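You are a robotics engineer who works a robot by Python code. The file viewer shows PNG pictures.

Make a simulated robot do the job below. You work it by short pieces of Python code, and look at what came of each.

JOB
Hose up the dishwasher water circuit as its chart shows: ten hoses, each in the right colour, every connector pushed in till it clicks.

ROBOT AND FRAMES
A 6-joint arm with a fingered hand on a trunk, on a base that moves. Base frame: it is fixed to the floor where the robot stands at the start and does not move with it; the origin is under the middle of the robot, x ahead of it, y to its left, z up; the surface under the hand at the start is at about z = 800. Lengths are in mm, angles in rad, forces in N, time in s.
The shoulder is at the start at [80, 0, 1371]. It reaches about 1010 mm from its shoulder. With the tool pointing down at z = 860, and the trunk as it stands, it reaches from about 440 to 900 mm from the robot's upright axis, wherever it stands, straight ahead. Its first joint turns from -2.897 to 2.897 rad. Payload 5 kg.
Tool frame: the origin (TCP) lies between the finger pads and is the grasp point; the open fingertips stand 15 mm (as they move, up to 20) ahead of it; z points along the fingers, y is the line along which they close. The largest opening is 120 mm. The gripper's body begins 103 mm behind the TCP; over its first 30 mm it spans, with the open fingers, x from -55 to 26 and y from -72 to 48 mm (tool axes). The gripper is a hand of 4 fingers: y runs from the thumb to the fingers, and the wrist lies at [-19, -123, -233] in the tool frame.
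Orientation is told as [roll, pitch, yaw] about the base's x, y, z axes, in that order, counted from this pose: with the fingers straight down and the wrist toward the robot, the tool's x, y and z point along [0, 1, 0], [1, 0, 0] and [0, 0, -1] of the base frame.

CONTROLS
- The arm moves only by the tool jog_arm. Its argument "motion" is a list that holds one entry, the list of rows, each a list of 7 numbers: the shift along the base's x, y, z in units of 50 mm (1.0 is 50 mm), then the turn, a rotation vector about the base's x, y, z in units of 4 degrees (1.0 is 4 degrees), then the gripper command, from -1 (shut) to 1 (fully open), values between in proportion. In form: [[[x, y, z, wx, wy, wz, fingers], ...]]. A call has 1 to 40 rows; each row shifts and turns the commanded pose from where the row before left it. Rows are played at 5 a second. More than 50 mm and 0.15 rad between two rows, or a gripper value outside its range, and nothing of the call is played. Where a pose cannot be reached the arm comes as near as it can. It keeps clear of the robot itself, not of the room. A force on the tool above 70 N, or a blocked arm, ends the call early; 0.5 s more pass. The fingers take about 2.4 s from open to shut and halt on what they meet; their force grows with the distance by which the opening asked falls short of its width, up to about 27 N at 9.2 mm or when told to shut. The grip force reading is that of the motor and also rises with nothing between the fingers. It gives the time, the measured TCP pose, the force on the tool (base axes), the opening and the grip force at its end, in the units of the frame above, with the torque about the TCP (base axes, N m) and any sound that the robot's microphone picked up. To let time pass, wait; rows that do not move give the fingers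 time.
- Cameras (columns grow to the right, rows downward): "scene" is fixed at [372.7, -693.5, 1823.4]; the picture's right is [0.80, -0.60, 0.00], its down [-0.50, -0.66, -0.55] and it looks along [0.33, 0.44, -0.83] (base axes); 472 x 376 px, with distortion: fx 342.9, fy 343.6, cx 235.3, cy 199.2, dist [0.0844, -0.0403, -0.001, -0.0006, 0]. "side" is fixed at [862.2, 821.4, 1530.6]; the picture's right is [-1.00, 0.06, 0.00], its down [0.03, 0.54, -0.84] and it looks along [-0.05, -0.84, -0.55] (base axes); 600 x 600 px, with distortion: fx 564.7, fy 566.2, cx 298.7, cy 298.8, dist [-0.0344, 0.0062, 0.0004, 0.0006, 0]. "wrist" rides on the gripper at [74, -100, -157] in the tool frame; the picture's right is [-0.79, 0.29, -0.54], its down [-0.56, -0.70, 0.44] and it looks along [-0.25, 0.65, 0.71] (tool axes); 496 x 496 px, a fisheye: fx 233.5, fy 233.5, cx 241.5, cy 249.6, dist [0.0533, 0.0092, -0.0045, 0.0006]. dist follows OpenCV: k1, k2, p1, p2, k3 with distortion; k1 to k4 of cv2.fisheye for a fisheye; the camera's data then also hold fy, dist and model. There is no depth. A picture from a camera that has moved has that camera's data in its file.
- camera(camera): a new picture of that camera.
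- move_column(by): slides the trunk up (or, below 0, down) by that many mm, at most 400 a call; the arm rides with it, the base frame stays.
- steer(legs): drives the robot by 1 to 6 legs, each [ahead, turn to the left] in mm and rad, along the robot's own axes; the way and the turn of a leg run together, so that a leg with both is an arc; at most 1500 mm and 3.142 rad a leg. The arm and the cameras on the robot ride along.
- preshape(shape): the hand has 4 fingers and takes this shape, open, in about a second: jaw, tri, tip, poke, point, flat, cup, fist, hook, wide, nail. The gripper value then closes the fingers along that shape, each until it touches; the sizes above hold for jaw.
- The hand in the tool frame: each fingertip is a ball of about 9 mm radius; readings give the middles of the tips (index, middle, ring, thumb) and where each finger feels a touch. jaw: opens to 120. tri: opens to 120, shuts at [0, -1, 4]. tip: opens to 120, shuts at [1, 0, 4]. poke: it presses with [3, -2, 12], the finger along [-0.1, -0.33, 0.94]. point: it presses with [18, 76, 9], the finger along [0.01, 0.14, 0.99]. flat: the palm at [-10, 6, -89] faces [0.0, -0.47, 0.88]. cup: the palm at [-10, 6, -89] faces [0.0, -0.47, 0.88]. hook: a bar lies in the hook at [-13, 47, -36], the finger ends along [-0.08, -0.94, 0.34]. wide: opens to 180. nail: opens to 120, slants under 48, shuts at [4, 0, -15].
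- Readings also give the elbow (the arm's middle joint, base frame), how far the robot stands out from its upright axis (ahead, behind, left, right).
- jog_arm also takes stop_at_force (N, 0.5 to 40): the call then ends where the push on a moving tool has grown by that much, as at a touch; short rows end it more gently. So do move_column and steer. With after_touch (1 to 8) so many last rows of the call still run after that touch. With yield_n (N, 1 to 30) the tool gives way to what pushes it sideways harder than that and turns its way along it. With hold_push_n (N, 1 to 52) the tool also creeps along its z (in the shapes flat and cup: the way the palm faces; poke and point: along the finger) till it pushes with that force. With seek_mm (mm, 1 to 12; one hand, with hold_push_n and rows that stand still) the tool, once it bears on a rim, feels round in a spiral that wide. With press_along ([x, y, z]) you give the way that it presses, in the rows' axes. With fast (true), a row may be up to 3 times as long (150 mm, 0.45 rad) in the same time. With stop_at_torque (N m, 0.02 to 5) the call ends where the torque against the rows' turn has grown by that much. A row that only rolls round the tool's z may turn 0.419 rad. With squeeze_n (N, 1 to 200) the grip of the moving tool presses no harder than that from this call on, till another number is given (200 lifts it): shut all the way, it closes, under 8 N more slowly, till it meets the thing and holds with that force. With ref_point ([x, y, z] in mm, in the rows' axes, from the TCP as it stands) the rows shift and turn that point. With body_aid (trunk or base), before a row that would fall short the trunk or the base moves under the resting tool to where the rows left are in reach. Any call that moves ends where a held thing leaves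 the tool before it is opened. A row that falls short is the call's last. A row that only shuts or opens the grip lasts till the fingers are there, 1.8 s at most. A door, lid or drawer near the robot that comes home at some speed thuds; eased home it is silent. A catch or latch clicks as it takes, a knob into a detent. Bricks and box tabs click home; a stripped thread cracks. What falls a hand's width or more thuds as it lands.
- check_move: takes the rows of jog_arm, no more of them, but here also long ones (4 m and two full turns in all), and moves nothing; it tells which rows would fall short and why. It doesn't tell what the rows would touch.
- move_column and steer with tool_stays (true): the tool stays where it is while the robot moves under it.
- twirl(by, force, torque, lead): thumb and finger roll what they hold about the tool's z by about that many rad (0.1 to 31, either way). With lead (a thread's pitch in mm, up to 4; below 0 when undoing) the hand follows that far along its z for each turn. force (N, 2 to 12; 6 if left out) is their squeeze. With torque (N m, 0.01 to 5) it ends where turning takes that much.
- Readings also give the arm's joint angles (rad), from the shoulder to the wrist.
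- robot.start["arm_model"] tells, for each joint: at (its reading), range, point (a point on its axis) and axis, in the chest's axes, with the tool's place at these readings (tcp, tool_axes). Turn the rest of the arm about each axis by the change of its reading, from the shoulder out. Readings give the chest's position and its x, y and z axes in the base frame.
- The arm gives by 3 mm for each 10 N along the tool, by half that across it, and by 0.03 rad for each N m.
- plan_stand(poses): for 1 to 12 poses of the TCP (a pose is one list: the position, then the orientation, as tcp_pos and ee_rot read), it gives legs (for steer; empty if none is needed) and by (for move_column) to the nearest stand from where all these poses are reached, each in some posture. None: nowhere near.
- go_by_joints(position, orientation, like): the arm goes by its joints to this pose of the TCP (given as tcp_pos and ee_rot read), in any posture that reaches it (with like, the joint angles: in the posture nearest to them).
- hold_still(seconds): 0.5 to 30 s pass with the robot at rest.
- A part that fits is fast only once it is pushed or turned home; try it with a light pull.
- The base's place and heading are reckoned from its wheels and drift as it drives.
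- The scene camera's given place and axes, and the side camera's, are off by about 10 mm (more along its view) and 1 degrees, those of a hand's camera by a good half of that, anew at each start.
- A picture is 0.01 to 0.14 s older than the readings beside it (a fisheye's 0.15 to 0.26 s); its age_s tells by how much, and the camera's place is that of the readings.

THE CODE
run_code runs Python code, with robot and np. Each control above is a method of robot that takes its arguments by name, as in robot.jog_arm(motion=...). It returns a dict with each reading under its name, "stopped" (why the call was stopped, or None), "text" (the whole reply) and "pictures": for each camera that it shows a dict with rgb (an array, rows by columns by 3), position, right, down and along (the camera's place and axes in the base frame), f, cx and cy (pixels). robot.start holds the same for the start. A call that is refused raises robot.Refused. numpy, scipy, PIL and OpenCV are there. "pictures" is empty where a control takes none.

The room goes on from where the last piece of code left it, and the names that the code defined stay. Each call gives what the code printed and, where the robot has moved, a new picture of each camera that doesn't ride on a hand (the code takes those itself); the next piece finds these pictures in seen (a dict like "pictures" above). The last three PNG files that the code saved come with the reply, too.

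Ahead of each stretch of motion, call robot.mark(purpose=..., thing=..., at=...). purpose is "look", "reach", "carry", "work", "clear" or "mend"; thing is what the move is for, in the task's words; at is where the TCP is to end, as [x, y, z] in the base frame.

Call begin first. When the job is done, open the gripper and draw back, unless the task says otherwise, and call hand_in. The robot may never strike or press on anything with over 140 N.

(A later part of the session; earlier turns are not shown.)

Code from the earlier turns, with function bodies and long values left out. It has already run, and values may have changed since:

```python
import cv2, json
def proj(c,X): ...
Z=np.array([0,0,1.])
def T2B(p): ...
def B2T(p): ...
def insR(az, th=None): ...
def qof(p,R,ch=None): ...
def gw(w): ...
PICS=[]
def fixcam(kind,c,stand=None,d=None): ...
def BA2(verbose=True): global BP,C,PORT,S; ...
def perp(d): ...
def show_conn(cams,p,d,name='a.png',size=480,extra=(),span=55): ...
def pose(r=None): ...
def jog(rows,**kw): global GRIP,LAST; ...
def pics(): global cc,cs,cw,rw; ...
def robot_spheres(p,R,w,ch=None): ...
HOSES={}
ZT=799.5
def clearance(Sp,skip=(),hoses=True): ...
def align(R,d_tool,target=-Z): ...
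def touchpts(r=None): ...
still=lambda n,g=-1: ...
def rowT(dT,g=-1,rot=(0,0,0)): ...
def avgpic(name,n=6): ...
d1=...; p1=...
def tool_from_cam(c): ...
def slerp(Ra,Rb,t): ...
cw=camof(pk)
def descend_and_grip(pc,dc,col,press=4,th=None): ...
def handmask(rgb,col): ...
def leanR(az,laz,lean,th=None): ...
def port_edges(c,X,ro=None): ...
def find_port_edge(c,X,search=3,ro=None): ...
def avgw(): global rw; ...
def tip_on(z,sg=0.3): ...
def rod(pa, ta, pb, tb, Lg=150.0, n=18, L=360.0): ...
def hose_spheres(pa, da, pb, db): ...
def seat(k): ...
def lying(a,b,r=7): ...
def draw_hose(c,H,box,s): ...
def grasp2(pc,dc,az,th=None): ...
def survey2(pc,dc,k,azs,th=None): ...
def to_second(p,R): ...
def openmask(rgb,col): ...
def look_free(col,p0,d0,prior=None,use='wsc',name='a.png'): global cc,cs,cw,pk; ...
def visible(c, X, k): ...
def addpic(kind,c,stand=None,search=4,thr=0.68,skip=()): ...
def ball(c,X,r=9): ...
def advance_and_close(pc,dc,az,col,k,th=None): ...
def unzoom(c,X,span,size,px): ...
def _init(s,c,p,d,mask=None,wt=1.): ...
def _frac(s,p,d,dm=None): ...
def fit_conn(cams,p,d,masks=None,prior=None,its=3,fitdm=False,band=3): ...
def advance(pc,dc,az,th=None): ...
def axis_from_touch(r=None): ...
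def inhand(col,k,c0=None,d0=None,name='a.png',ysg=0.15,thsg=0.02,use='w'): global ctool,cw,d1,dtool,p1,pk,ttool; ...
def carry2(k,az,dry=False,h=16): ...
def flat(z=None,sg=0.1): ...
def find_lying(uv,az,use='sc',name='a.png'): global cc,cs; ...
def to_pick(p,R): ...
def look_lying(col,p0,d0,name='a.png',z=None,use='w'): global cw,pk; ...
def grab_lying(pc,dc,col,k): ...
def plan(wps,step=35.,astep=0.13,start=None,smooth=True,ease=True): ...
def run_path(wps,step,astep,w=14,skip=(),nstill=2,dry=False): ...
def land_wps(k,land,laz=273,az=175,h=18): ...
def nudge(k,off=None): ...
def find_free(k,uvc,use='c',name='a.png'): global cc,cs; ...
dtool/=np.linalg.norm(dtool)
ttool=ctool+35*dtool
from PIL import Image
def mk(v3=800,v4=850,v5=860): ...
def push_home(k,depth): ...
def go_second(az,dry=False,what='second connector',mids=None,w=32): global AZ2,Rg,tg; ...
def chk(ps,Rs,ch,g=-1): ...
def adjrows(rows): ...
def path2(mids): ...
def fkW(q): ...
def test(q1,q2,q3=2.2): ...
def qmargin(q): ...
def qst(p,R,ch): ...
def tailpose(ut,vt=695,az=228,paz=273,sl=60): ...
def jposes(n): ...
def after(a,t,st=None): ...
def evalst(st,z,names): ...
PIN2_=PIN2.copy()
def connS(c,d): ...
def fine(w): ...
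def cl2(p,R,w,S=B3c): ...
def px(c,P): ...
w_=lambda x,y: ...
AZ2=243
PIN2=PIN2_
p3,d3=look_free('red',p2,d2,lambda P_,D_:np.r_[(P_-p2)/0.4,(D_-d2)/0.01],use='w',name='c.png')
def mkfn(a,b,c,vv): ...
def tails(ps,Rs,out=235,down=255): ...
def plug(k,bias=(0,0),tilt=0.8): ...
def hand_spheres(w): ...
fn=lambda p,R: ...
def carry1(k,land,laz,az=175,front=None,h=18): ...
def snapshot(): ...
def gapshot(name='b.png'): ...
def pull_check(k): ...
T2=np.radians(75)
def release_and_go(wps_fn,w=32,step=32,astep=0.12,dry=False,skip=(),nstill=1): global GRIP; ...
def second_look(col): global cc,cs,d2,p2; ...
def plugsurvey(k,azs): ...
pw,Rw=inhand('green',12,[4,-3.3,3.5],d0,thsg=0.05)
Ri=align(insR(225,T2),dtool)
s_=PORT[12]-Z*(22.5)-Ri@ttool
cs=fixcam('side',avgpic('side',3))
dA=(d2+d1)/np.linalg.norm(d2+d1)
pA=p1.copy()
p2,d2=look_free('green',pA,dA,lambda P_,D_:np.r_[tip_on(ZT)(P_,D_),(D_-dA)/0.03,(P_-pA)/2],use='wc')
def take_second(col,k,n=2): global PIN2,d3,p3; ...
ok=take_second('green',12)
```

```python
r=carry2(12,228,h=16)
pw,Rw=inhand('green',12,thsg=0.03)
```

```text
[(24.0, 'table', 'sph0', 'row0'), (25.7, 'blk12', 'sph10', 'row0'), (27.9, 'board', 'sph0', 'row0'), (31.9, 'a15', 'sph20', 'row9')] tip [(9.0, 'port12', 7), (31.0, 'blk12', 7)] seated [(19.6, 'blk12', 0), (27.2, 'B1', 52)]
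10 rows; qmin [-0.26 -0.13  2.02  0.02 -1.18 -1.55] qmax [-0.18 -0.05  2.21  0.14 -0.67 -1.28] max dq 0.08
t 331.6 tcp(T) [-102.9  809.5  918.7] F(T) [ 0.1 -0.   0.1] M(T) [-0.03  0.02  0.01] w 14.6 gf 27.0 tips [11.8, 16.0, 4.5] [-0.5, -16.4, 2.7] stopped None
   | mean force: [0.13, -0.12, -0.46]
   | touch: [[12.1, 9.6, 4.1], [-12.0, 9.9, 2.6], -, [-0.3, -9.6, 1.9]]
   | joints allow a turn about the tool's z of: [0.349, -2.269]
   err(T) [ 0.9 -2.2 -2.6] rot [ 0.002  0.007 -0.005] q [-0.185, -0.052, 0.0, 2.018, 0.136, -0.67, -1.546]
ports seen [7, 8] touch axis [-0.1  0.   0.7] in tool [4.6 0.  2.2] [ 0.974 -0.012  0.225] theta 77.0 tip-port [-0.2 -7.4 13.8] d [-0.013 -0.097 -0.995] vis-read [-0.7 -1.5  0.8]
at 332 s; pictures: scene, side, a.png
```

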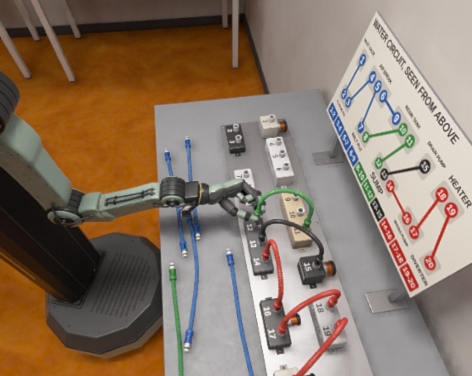

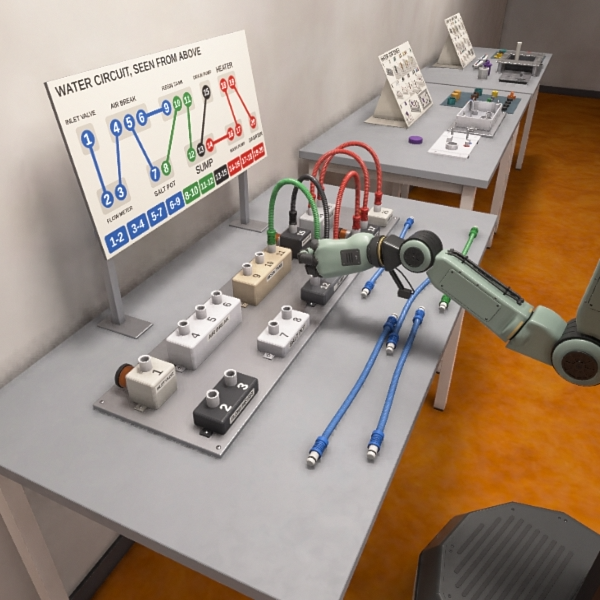

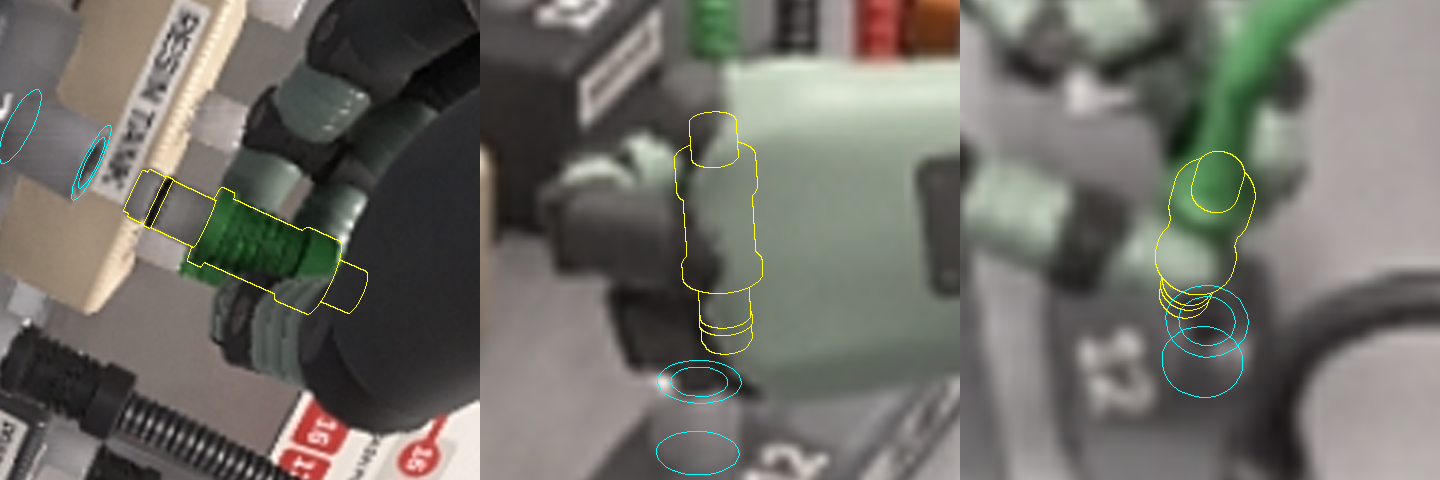

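```python
a=avgpic('wrist',6); cA=dict(cw); cA['rgb']=np.clip(a['rgb']*1.3,0,255).astype(np.uint8)
Rw,pw=tool_from_cam(cw)
dO=np.array([0.953,0.036,0.3]); dO/=np.linalg.norm(dO)
show_conn([cA],pw+Rw@np.array([4.0,0.3,2.2]),Rw@dO,'b.png',span=45,size=700)
show_conn([cA],p1,d1,'c.png',span=45,size=700)
Image.fromarray(cA['rgb']).crop((175,250,265,320)).resize((900,700),Image.BICUBIC).save('a.png')
```

```text
at 332 s; pictures: b.png, c.png, a.png
```

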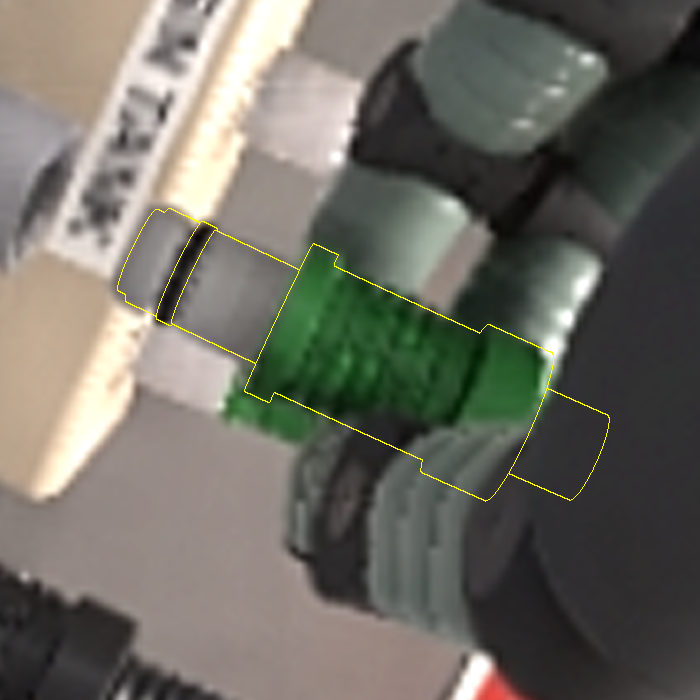

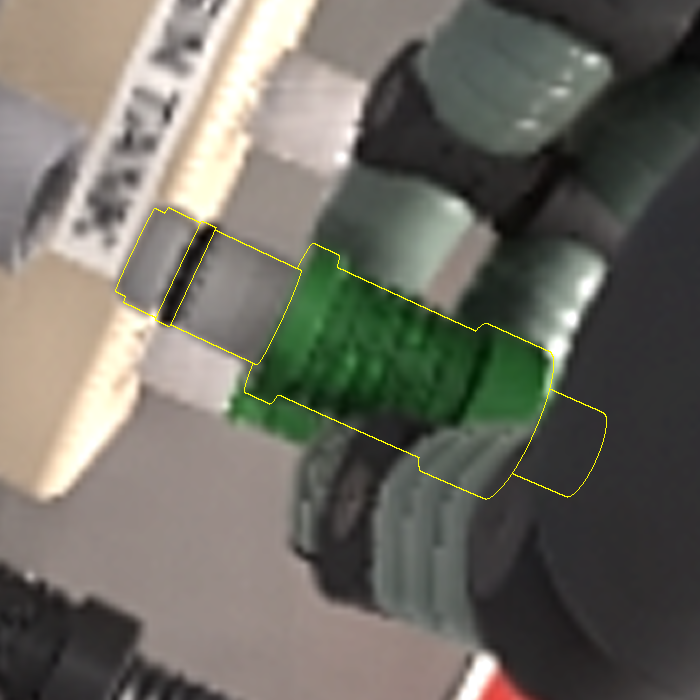

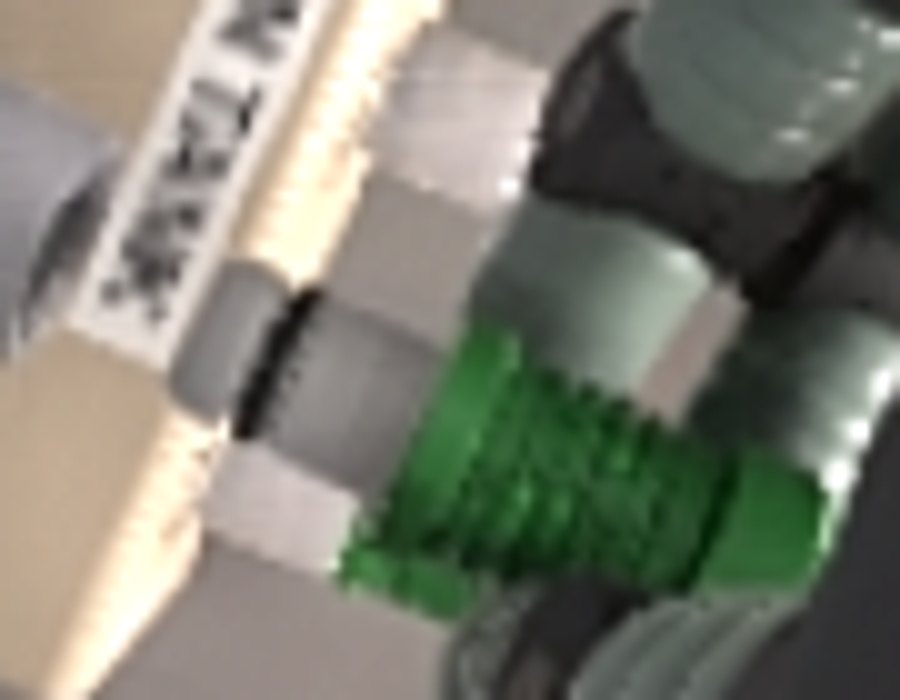

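```python
dtool=np.array([0.959,0.022,0.281]); dtool/=np.linalg.norm(dtool); ctool=np.array([4.3,0.2,2.2]); ttool=ctool+35*dtool
p1=pw+Rw@ctool; d1=Rw@dtool; print(B2T(p1+35*d1-PORT[12]),B2T(d1))
ok=plug(12)
```

```text
[ 0.179 -4.953 14.006] [ 0.    -0.032 -1.   ]
t 332.6 tcp(T) [-102.9  813.8  910.6] F(T) [-0.1 -0.2  0. ] M(T) [-0.02 -0.01  0.02] w 15.0 gf 26.8 tips [9.7, 16.2, 3.9] [-0.5, -16.4, 2.7] stopped None
   | touch: [[10.9, 10.5, 4.6], [-12.4, 10.0, 3.4], -, [-0.4, -9.0, 2.3]]
   | joints allow a turn about the tool's z of: [0.349, -2.269]
above rim [0.3 0.3 5.9]
t 334.6 tcp(T) [-103.4  814.1  896.6] F(T) [-0.2  0.4 -2.1] M(T) [ 0.04 -0.03  0.  ] w 14.9 gf 26.8 tips [9.7, 16.2, 3.9] [-0.5, -16.4, 2.7] stopped stopped in row 6: the force on the tool changed by as much as was asked; the commanded pose now lies on the row's line, as far along as the tool got
   | touch: [[11.1, 10.4, 4.2], [-9.8, 10.4, 2.2], -, [0.5, -8.9, 2.0]]
   | joints allow a turn about the tool's z of: [0.349, -2.443]
   | stopped in row 6: the force on the tool changed by as much as was asked; the commanded pose now lies on the row's line, as far along as the tool got
tip [-0.2  0.7 -8.1]
t 336.6 tcp(T) [-104.8  814.8  885.7] F(T) [-1.4 -0.8 17.2] M(T) [ 0.16  0.06 -0.01] w 14.9 gf 27.3 tips [11.6, 16.3, 4.0] [-0.2, -16.4, 2.5] stopped None
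   | touch: [[12.4, 10.1, 3.6], [-9.9, 10.1, 2.7], -, [-0.8, -9.4, 2.5]]
   | joints allow a turn about the tool's z of: [0.349, -2.443]
   | heard: snap
push moved [ -1.4   0.6 -10.9]
t 337.7 tcp(T) [-103.8  814.8  887.4] F(T) [ 0.  0. -2.] M(T) [ 0.08 -0.02  0.03] w 14.8 gf 27.0 tips [12.0, 15.9, 4.2] [0.4, -16.6, 2.7] stopped None
   | touch: [[12.8, 10.1, 4.3], [-10.2, 9.9, 1.3], -, [0.3, -8.9, 2.9]]
   | joints allow a turn about the tool's z of: [0.349, -2.443]
pull rose 1.7 F 2.0
t 338.2 tcp(T) [-103.7  815.2  887.7] F(T) [ 0.2  0.8 -6.4] M(T) [0.03 0.04 0.03] w 14.7 gf 27.0 tips [12.0, 15.9, 4.2] [0.8, -17.0, 2.8] stopped None
   | touch: [[11.4, 9.7, 4.2], [-8.5, 9.5, 1.0], -, [1.5, -9.9, 2.6]]
   | joints allow a turn about the tool's z of: [0.349, -2.443]
pull rose 2.0 F 6.4
t 338.7 tcp(T) [-103.8  814.8  887.2] F(T) [1.1 2.1 2. ] M(T) [ 0.1   0.03 -0.04] w 14.7 gf 27.2 tips [12.0, 15.9, 4.2] [0.8, -17.0, 2.8] stopped None
   | touch: [[11.6, 9.8, 4.0], [-8.5, 10.3, 2.3], -, [1.1, -10.1, 2.0]]
   | joints allow a turn about the tool's z of: [0.349, -2.443]
HELD
at 339 s; pictures: scene, side, b.png
```

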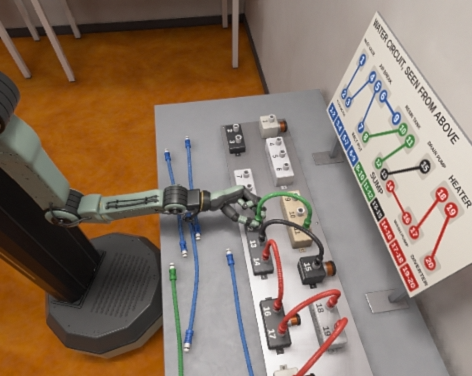

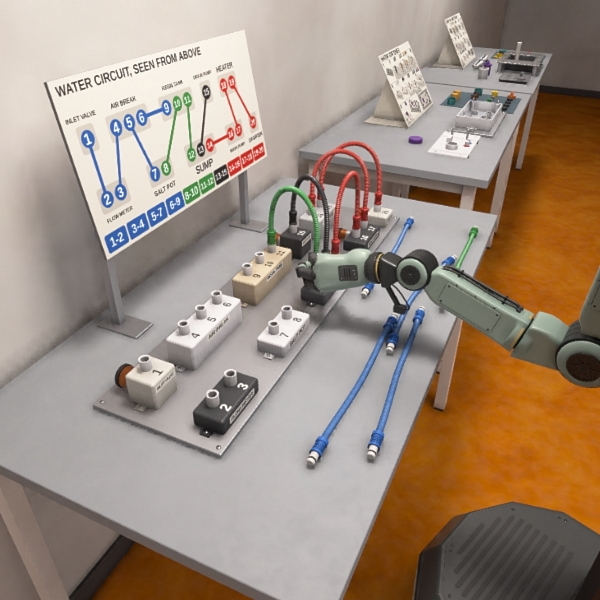

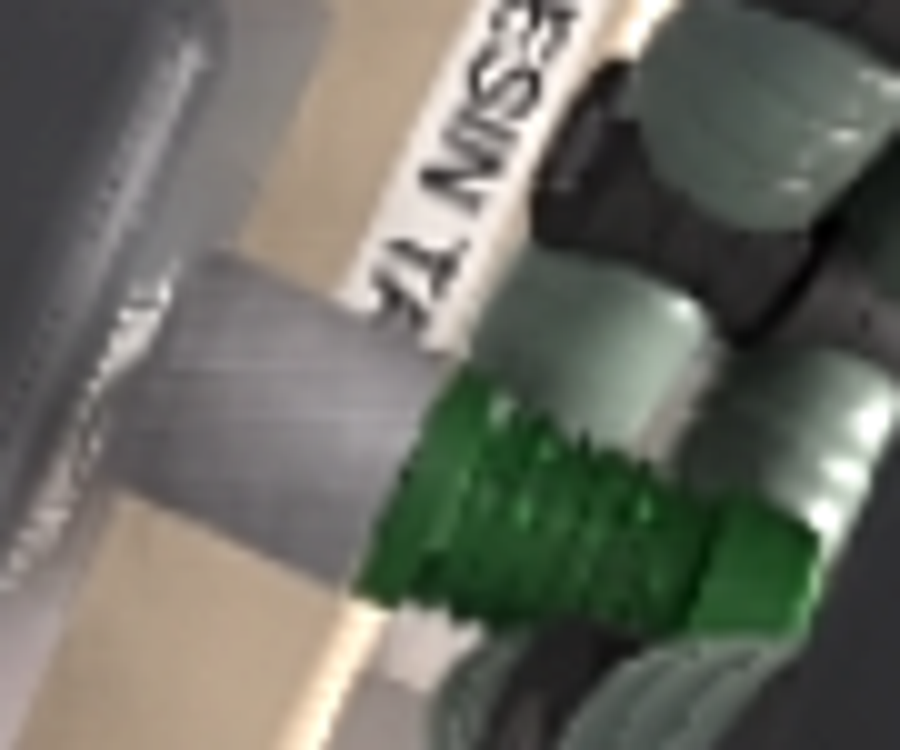

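```python
HOSES.pop('cur'); HOSES['a11']=hose_spheres(seat(11),-Z,seat(12),-Z)
def seats(cam,ks,name,span=32,size=260,gain=1.2,ncol=5):
    ims=[]
    for k in ks:
        P=PORT[k]+Z*4; uv=proj(cam,P)[0]; up_=proj(cam,P+Z*10)[0]-uv; sc=size/(2*span*np.linalg.norm(proj(cam,P+perp(P-cam['position'])[0]*10)[0]-uv)/10)
        ang=np.arctan2(up_[0],-up_[1]); c,s=np.cos(ang),np.sin(ang); A=sc*np.array([[c,s],[-s,c]]); M=np.c_[A,size/2-0.5-A@uv]
        im=cv2.warpAffine(np.clip(cam['rgb']*gain,0,255).astype(np.uint8),M,(size,size),flags=cv2.INTER_CUBIC); cv2.putText(im,str(k),(4,22),0,0.8,(255,255,0),2); ims.append(im)
    while len(ims)%ncol: ims.append(ims[0]*0)
    Image.fromarray(np.vstack([np.hstack(ims[i:i+ncol]) for i in range(0,len(ims),ncol)])).save(name)
pics(); cA=dict(cw); cA['rgb']=avgpic('wrist',6)['rgb']
seats(cA,[13,14,16,17,20,15,18,19,11,12],'b.png')
pf,df=find_lying((5,528),180,use='sc')
seats(cs,[13,14,16,17,20,15,18,19,11,12],'c.png',gain=1.0)
```

```text
lying at [  3.3 529.  809.8] [-0.999 -0.044 -0.006]
at 339 s; pictures: b.png, a.png, c.png
```

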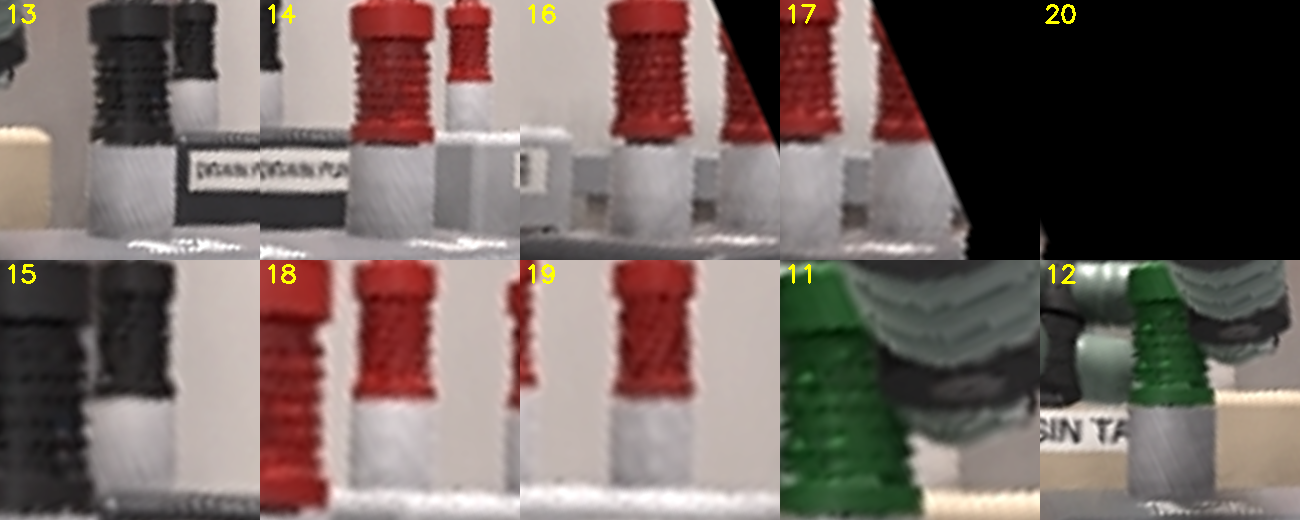

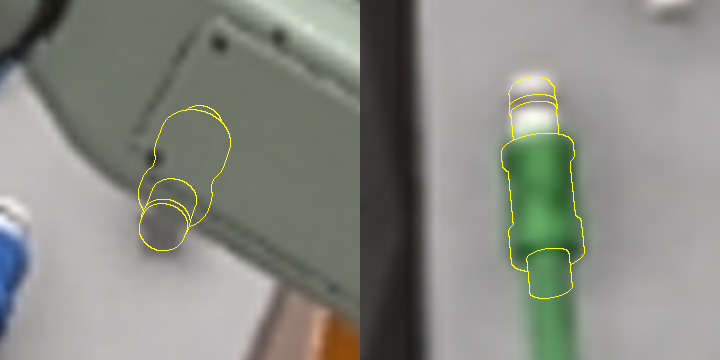

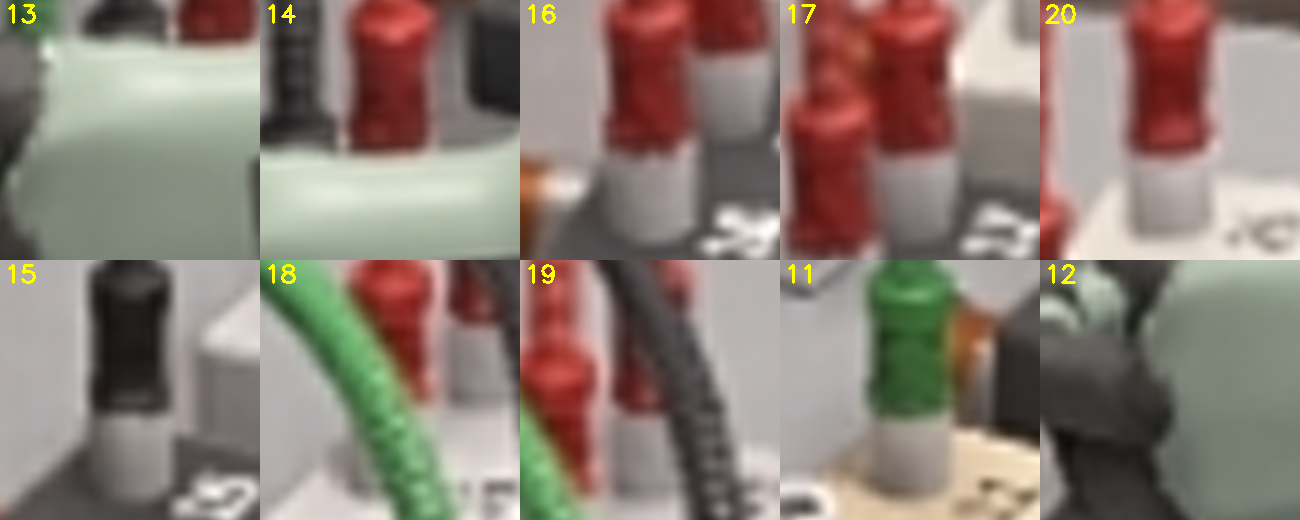

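```python
cA['rgb']=avgpic('wrist',12)['rgb']
seats(cA,[13,14,16,17],'b.png',span=20,size=480,ncol=2,gain=1.3)
cs2=fixcam('side',avgpic('side',10)); seats(cs2,[16,17,20,15],'c.png',span=22,size=400,ncol=4,gain=1.0)
print([np.linalg.norm(PORT[k]-cA['position']).round() for k in (13,14,16,17)],B2T(cA['position']))
```

```text
[np.float64(217.0), np.float64(251.0), np.float64(368.0), np.float64(420.0)] [-148.023  622.734  865.285]
at 339 s; pictures: b.png, c.png
```

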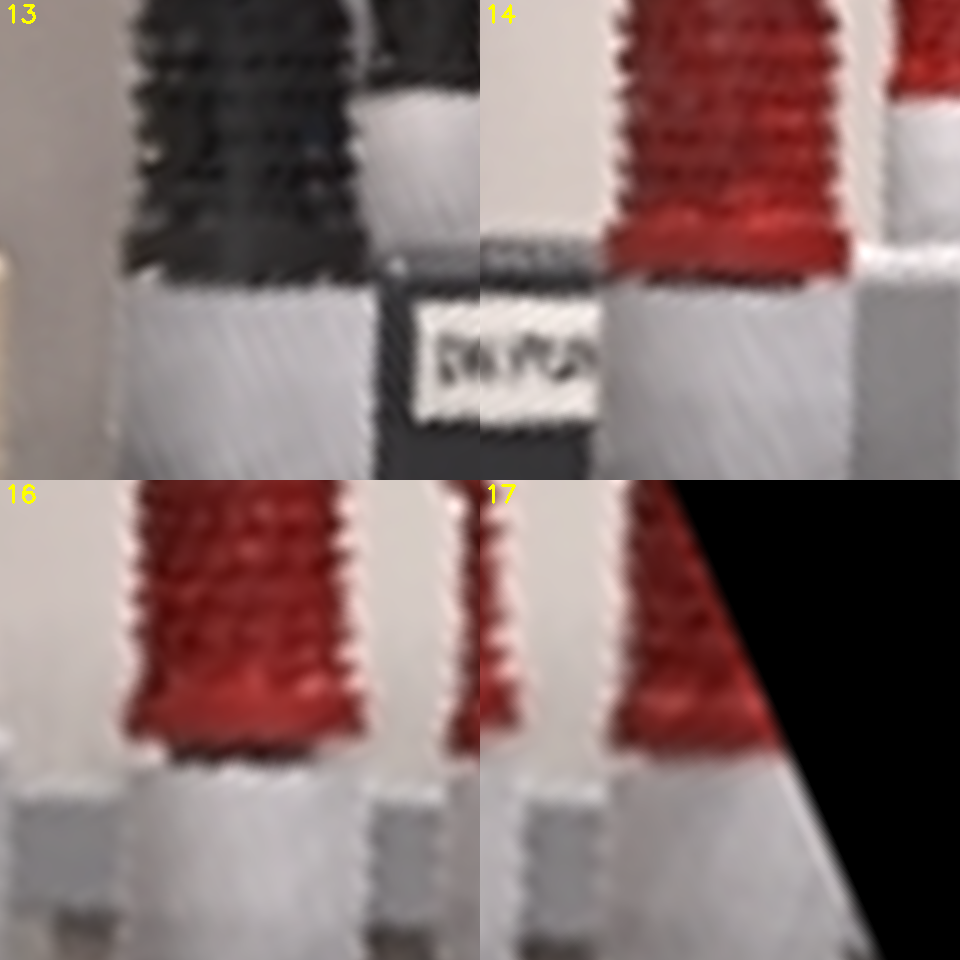

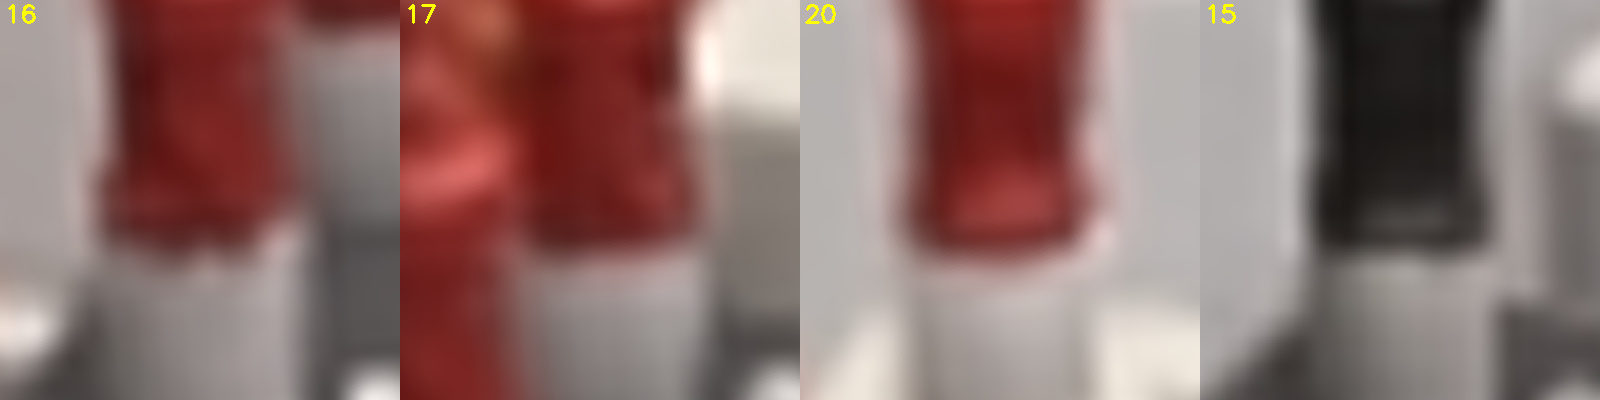

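```python
T2=np.radians(75)
for k,gap,azs in ((14,1.0,(235,245,255,265,275)),(16,2.0,(220,230,240,250))):
    for az in azs:
        tg,R,_=grasp2(seat(k)+Z*gap,-Z,az); q=qof(tg,R)
        own=[n for n in ('a14',)]
        H=HOSES['a14']; HOSES['a14']=H[np.linalg.norm(H[:,:3]-seat(k),axis=1)>36]
        print(k,az,clearance(robot_spheres(tg,R,30),skip=('port%d'%k,))[:3],clearance(robot_spheres(tg-Z*4,R,14),skip=('port%d'%k,))[:1],None if q is None else q.round(2)); HOSES['a14']=H
```

```text
14 235 [(-9.7, 'a15', 6), (6.5, 'port13', 5), (17.5, 'B3', 52)] [(-8.0, 'a15', 6)] [ 0.21  0.04  1.77  0.96 -0.75 -2.36]
14 245 [(-3.1, 'a15', 5), (6.8, 'port13', 4), (18.3, 'a14', 11)] [(1.2, 'a15', 5)] [ 0.3   0.1   1.7   1.14 -0.97 -2.54]
14 255 [(3.3, 'a15', 14), (8.1, 'port13', 4), (18.3, 'a14', 11)] [(7.6, 'a15', 15)] [ 0.36  0.18  1.59  1.25 -1.18 -2.66]
14 265 [(7.5, 'a15', 13), (11.0, 'port13', 3), (18.3, 'a14', 11)] [(12.2, 'a15', 14)] [ 0.41  0.28  1.46  1.32 -1.37 -2.76]
14 275 [(10.5, 'a15', 13), (13.9, 'port13', 2), (18.3, 'a14', 11)] [(15.5, 'a14', 12)] [ 0.43  0.39  1.29  1.36 -1.55 -2.86]
16 220 [(18.1, 'a14', 11), (22.0, 'blk16', 0), (24.3, 'a18', 20)] [(15.2, 'a14', 12)] [ 0.35  0.2   1.57  0.88 -0.63 -2.29]
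16 230 [(18.1, 'a14', 11), (21.2, 'a18', 20), (22.0, 'blk16', 0)] [(15.2, 'a14', 12)] [ 0.43  0.25  1.51  1.1  -0.84 -2.52]
16 240 [(18.1, 'a14', 11), (18.7, 'a18', 20), (22.0, 'blk16', 0)] [(15.2, 'a14', 12)] [ 0.5   0.32  1.4   1.23 -1.04 -2.68]
16 250 [(16.3, 'a18', 21), (18.1, 'a14', 11), (22.0, 'blk16', 0)] [(15.2, 'a14', 12)] [ 0.55  0.42  1.25  1.31 -1.24 -2.8 ]
at 339 s; pictures: none, as the robot has not moved
```

```python
AZ2=270; p2=seat(14)+Z*1.0; d2=-Z.copy(); tg,Rg,_=grasp2(p2,d2,AZ2); pre=tg-Rg[:,2]*36
fn=lambda p,R:[(p-R[:,2]*42+Z*6,R,None),(T2B([-70,742,908]),slerp(R,Rg,.5),None),(pre-Rg[:,2]*22+T2B([-6,0,2]),slerp(R,Rg,.96),gw(28)),(pre,Rg,gw(28),20)]
robot.mark(purpose='mend',thing='red hose connector in port 14',at=tg.tolist())
r=release_and_go(fn,w=31,step=30,astep=0.11,nstill=2)
def look_seated(col,k,gap):
    global p2,d2
    pA=seat(k)+Z*gap
    p2,d2=look_free(col,pA,-Z,lambda P_,D_:np.r_[(P_-pA)/0.6,(D_+Z)/0.003],use='w'); d2=-Z.copy(); print('off seat',B2T(p2-seat(k)))
look_seated('red',14,1.0)
cA=dict(cw); cA['rgb']=avgpic('wrist',8)['rgb']; seats(cA,[13,14,16,17,15,18,19,20],'b.png',span=20,size=330,ncol=4,gain=1.3); print(B2T(cA['position']))
```

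```text
11 rows; qmin [-0.26 -0.19  1.5   0.03 -1.53 -2.77] qmax [ 0.49  0.27  2.08  1.35 -0.54 -1.44] max dq 0.35
[(3.7, 'a11', 'sph20', 'row0'), (17.0, 'a14', 'sph10', 'row10'), (17.4, 'port12', 'sph0', 'row0'), (21.7, 'port14', 'sph0', 'row10')]
every row is in reach
t 340.4 tcp(T) [-103.9  813.7  883.7] F(T) [-0.2  0.1  0.1] M(T) [0.01 0.   0.05] w 29.9 gf 0.1 tips [12.2, 24.6, 4.7] [0.6, -26.1, 4.0] stopped None
   | joints allow a turn about the tool's z of: [0.349, -2.443]
t 343.3 tcp(T) [ 16.5 778.6 893.4] F(T) [ 0.5  0.4 -0.2] M(T) [ 0.   -0.01 -0.01] w 27.7 gf 0.1 tips [10.5, 23.5, 5.3] [-0.2, -24.7, 4.3] stopped None
   | mean force: [0.3, -0.12, -0.32]
   | joints allow a turn about the tool's z of: [2.269, -0.524]
   err(T) [ 0.5 -0.8 -2. ]
ports [] conn [ 18.4 813.8 882.6] [-0.005  0.003 -1.   ] in tool [ 1.6 -1.7 35.9] [0.964 0.006 0.267] vis-read [0.4 1.  0.3]
off seat [1.738 1.046 1.367]
[112.244 609.306 868.319]
at 343 s; pictures: scene, side, gap.png, a.png, b.png
```

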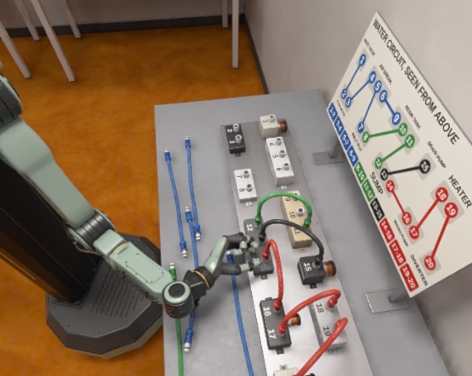

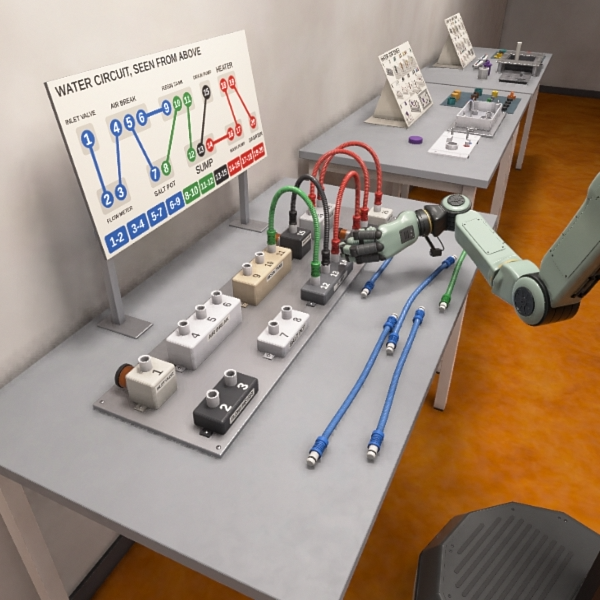

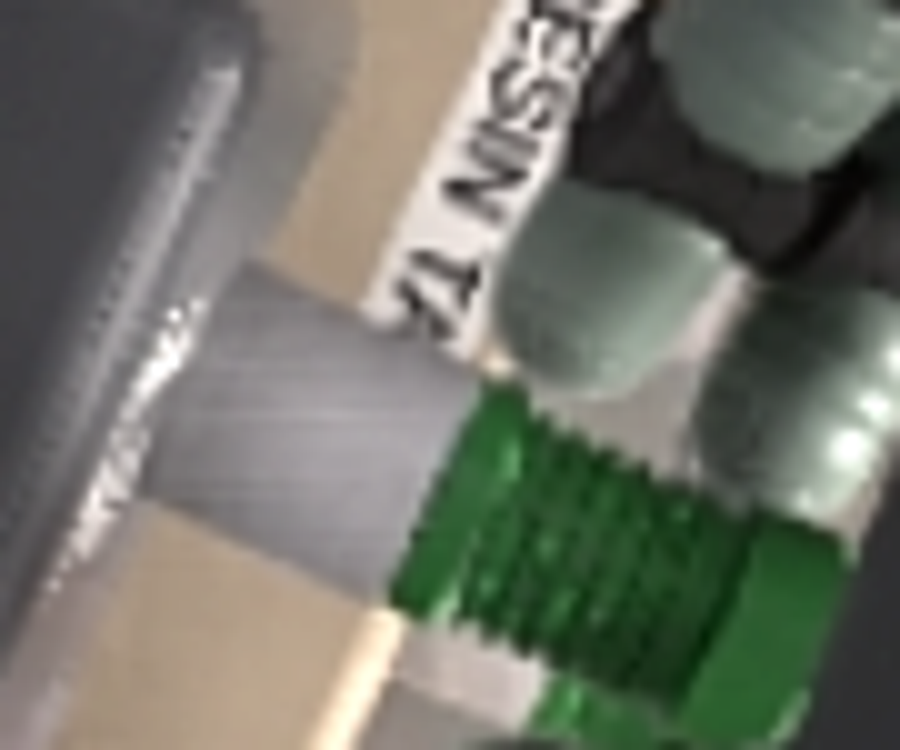

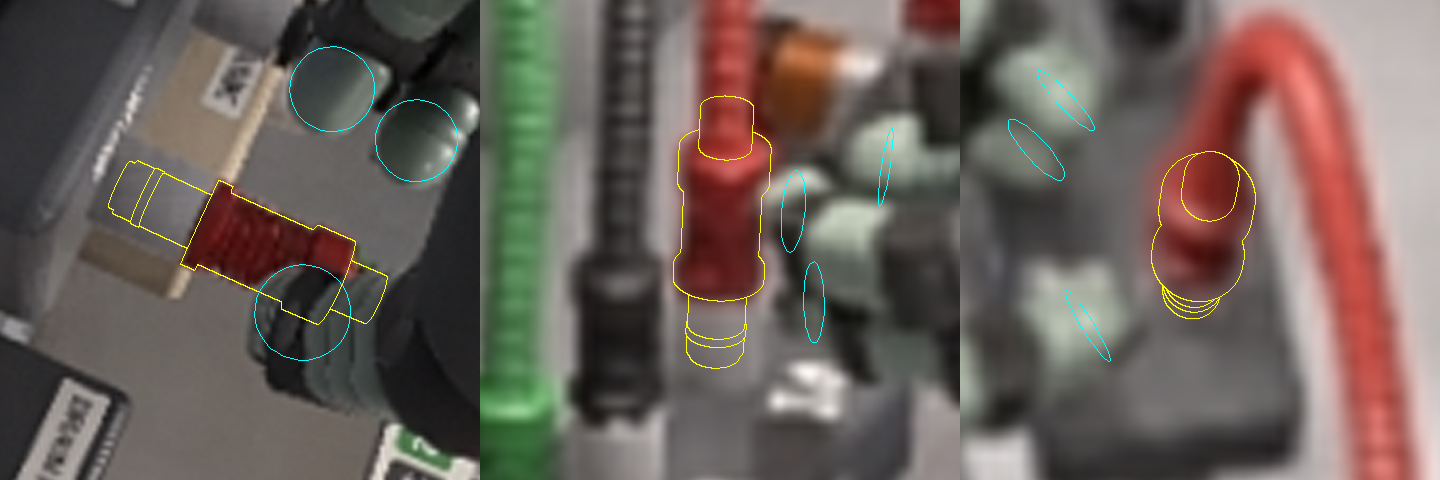

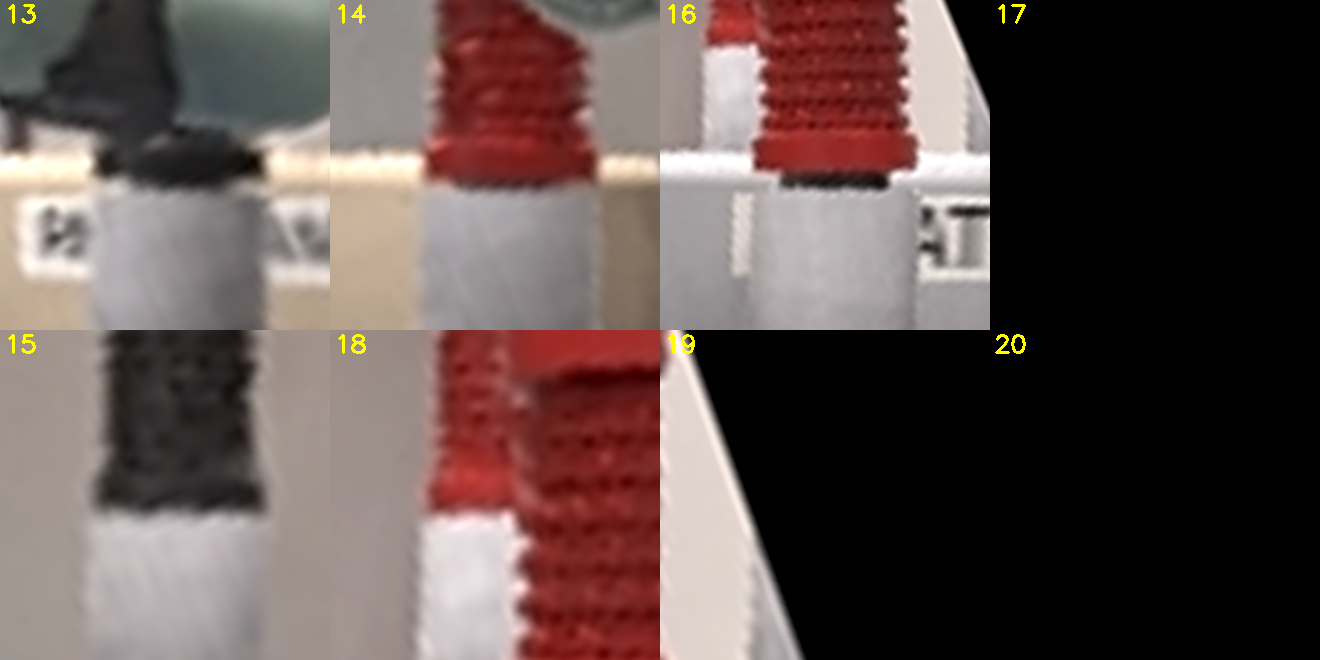

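```python
def grip_seated(col,k):
    global PIN2
    PIN2=np.array([-0.3,-0.7,-0.5]); r=advance(p2,d2,AZ2); PIN2=PIN2_
    r=jog(still(3,-1)); print(r['fingertips']); return r
def press(k,F=17):
    pa=pose()[0]; r=jog([rowT([0,0,-2.6])]*5,stop_at_force=F+4); print('pressed',B2T(pose()[0]-pa).round(1)); gapshot(); return r
r=grip_seated('red',14)
r=press(14)
```

```text
delta [ 0.824 34.584 -6.985] [-0.002 -0.006 -0.005]
t 344.4 tcp(T) [ 19.7 815.6 885.3] F(T) [0.4 0.5 0.1] M(T) [ 0.02  0.   -0.01] w 27.3 gf 0.1 tips [10.5, 23.5, 5.3] [-0.2, -24.7, 4.3] stopped None
   | touch: [-, [-12.2, 52.4, -8.8], -, -]
   | joints allow a turn about the tool's z of: [2.094, -0.349]
t 345.9 tcp(T) [ 18.3 814.2 885.1] F(T) [-1.6  1.5  1.5] M(T) [-0.01  0.02  0.06] w 12.0 gf 26.9 tips [10.2, 15.9, 5.8] [0.5, -14.1, 3.8] stopped None
   | mean force: [0.62, 0.63, 0.26]
   | touch: [[12.8, 10.5, 5.4], [-11.0, 10.5, 1.4], -, [1.1, -7.7, 2.3]]
   | joints allow a turn about the tool's z of: [2.094, -0.349]
[[10.2, 15.9, 5.8], [-11.6, 15.5, 3.8], [-33.6, -7.9, -71.9], [0.5, -14.1, 3.8]]
t 347.2 tcp(T) [ 16.8 815.1 882.9] F(T) [-3.9  3.3 17.4] M(T) [-0.03  0.2  -0.04] w 11.5 gf 27.4 tips [10.2, 15.9, 5.8] [-2.4, -15.0, 3.4] stopped None
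   | touch: [[10.7, 11.0, 5.7], [-10.7, 11.2, 2.1], -, [-1.1, -7.7, 1.8]]
   | joints allow a turn about the tool's z of: [2.094, -0.349]
pressed [-1.5  0.9 -2.2]
at 347 s; pictures: scene, side, b.png
```

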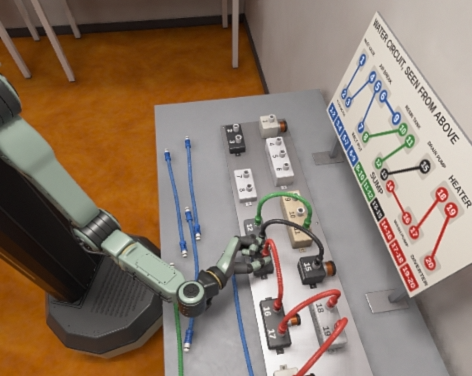

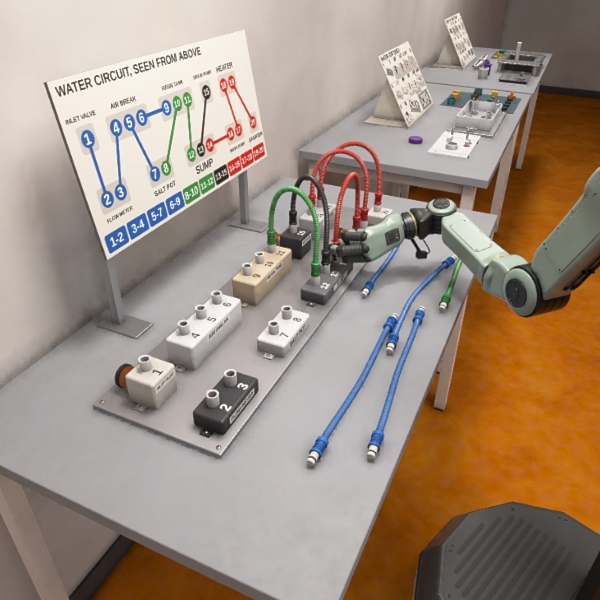

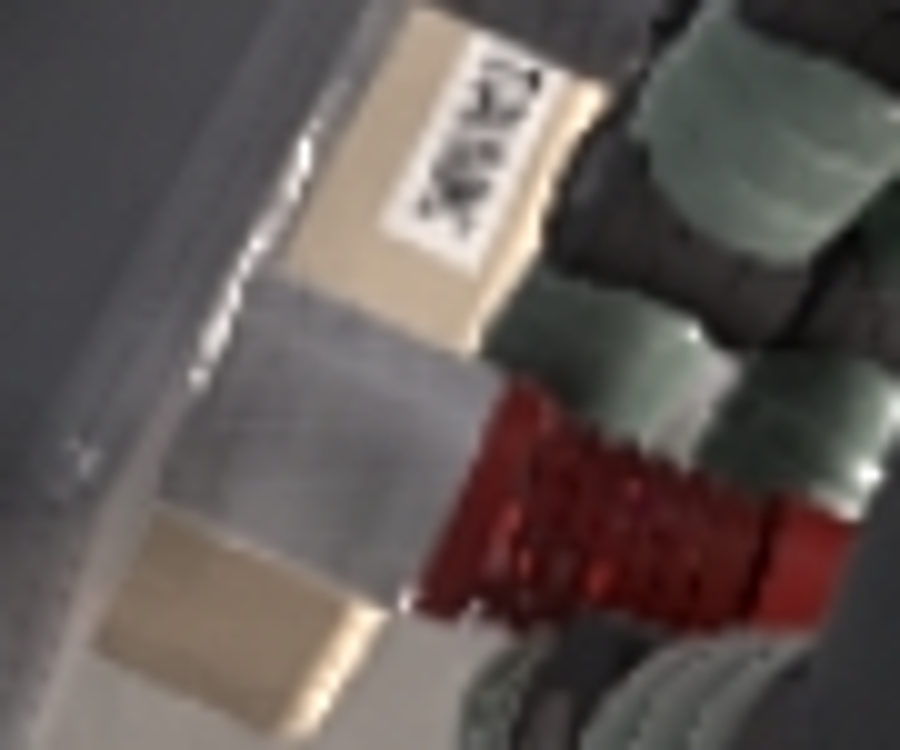

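```python
AZ2=276; p2=seat(13)+Z*0.8; d2=-Z.copy(); tg,Rg,_=grasp2(p2,d2,AZ2); pre=tg-Rg[:,2]*36
fn=lambda p,R:[(p-R[:,2]*36+Z*2,R,None),((p+pre)/2-R[:,2]*30+Z*2,slerp(R,Rg,.5),None,22),(pre,Rg,gw(27),20)]
robot.mark(purpose='mend',thing='black hose connector in port 13',at=tg.tolist())
r=release_and_go(fn,w=27,step=26,astep=0.11,nstill=2)
look_seated('black',13,0.8)
cA=dict(cw); cA['rgb']=avgpic('wrist',8)['rgb']; seats(cA,[12,13,14,16,15,18,19,17],'b.png',span=20,size=330,ncol=4,gain=1.3); print(B2T(cA['position']))
```

```text
6 rows; qmin [ 0.4   0.23  1.42  1.36 -1.57 -2.81] qmax [ 0.48  0.3   1.57  1.36 -1.49 -2.76] max dq 0.07
[(2.5, 'a14', 'sph10', 'row0'), (6.4, 'port14', 'sph0', 'row0'), (15.6, 'a15', 'sph10', 'row5'), (18.3, 'port13', 'sph1', 'row0')]
every row is in reach
t 349.3 tcp(T) [ 18.3 814.3 881.6] F(T) [ 1.1 -0.5 -1. ] M(T) [ 0.01  0.   -0.01] w 29.0 gf 0.1 tips [11.0, 23.5, 5.7] [-0.6, -24.0, 3.0] stopped None
   | touch: [-, [-12.1, 52.0, -8.0], -, -]
   | joints allow a turn about the tool's z of: [2.094, -0.349]
t 351.1 tcp(T) [-41.6 779.8 892.2] F(T) [-0.1  0.5  0.1] M(T) [-0.01 -0.03  0.02] w 28.1 gf 0.0 tips [11.7, 23.1, 5.3] [-0.4, -23.2, 3.1] stopped None
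   | mean force: [0.11, 0.11, 0.4]
   | joints allow a turn about the tool's z of: [2.269, -0.524]
   err(T) [-1.1  0.4 -3. ]
ports [] conn [-42.8 814.1 882. ] [-0.001  0.002 -1.   ] in tool [ 1.  -2.6 35. ] [0.963 0.004 0.27 ] vis-read [-0.2  0.7  0.1]
off seat [0.512 1.497 0.717]
[ 71.119 621.153 867.602]
at 351 s; pictures: scene, side, gap.png, a.png, b.png
```

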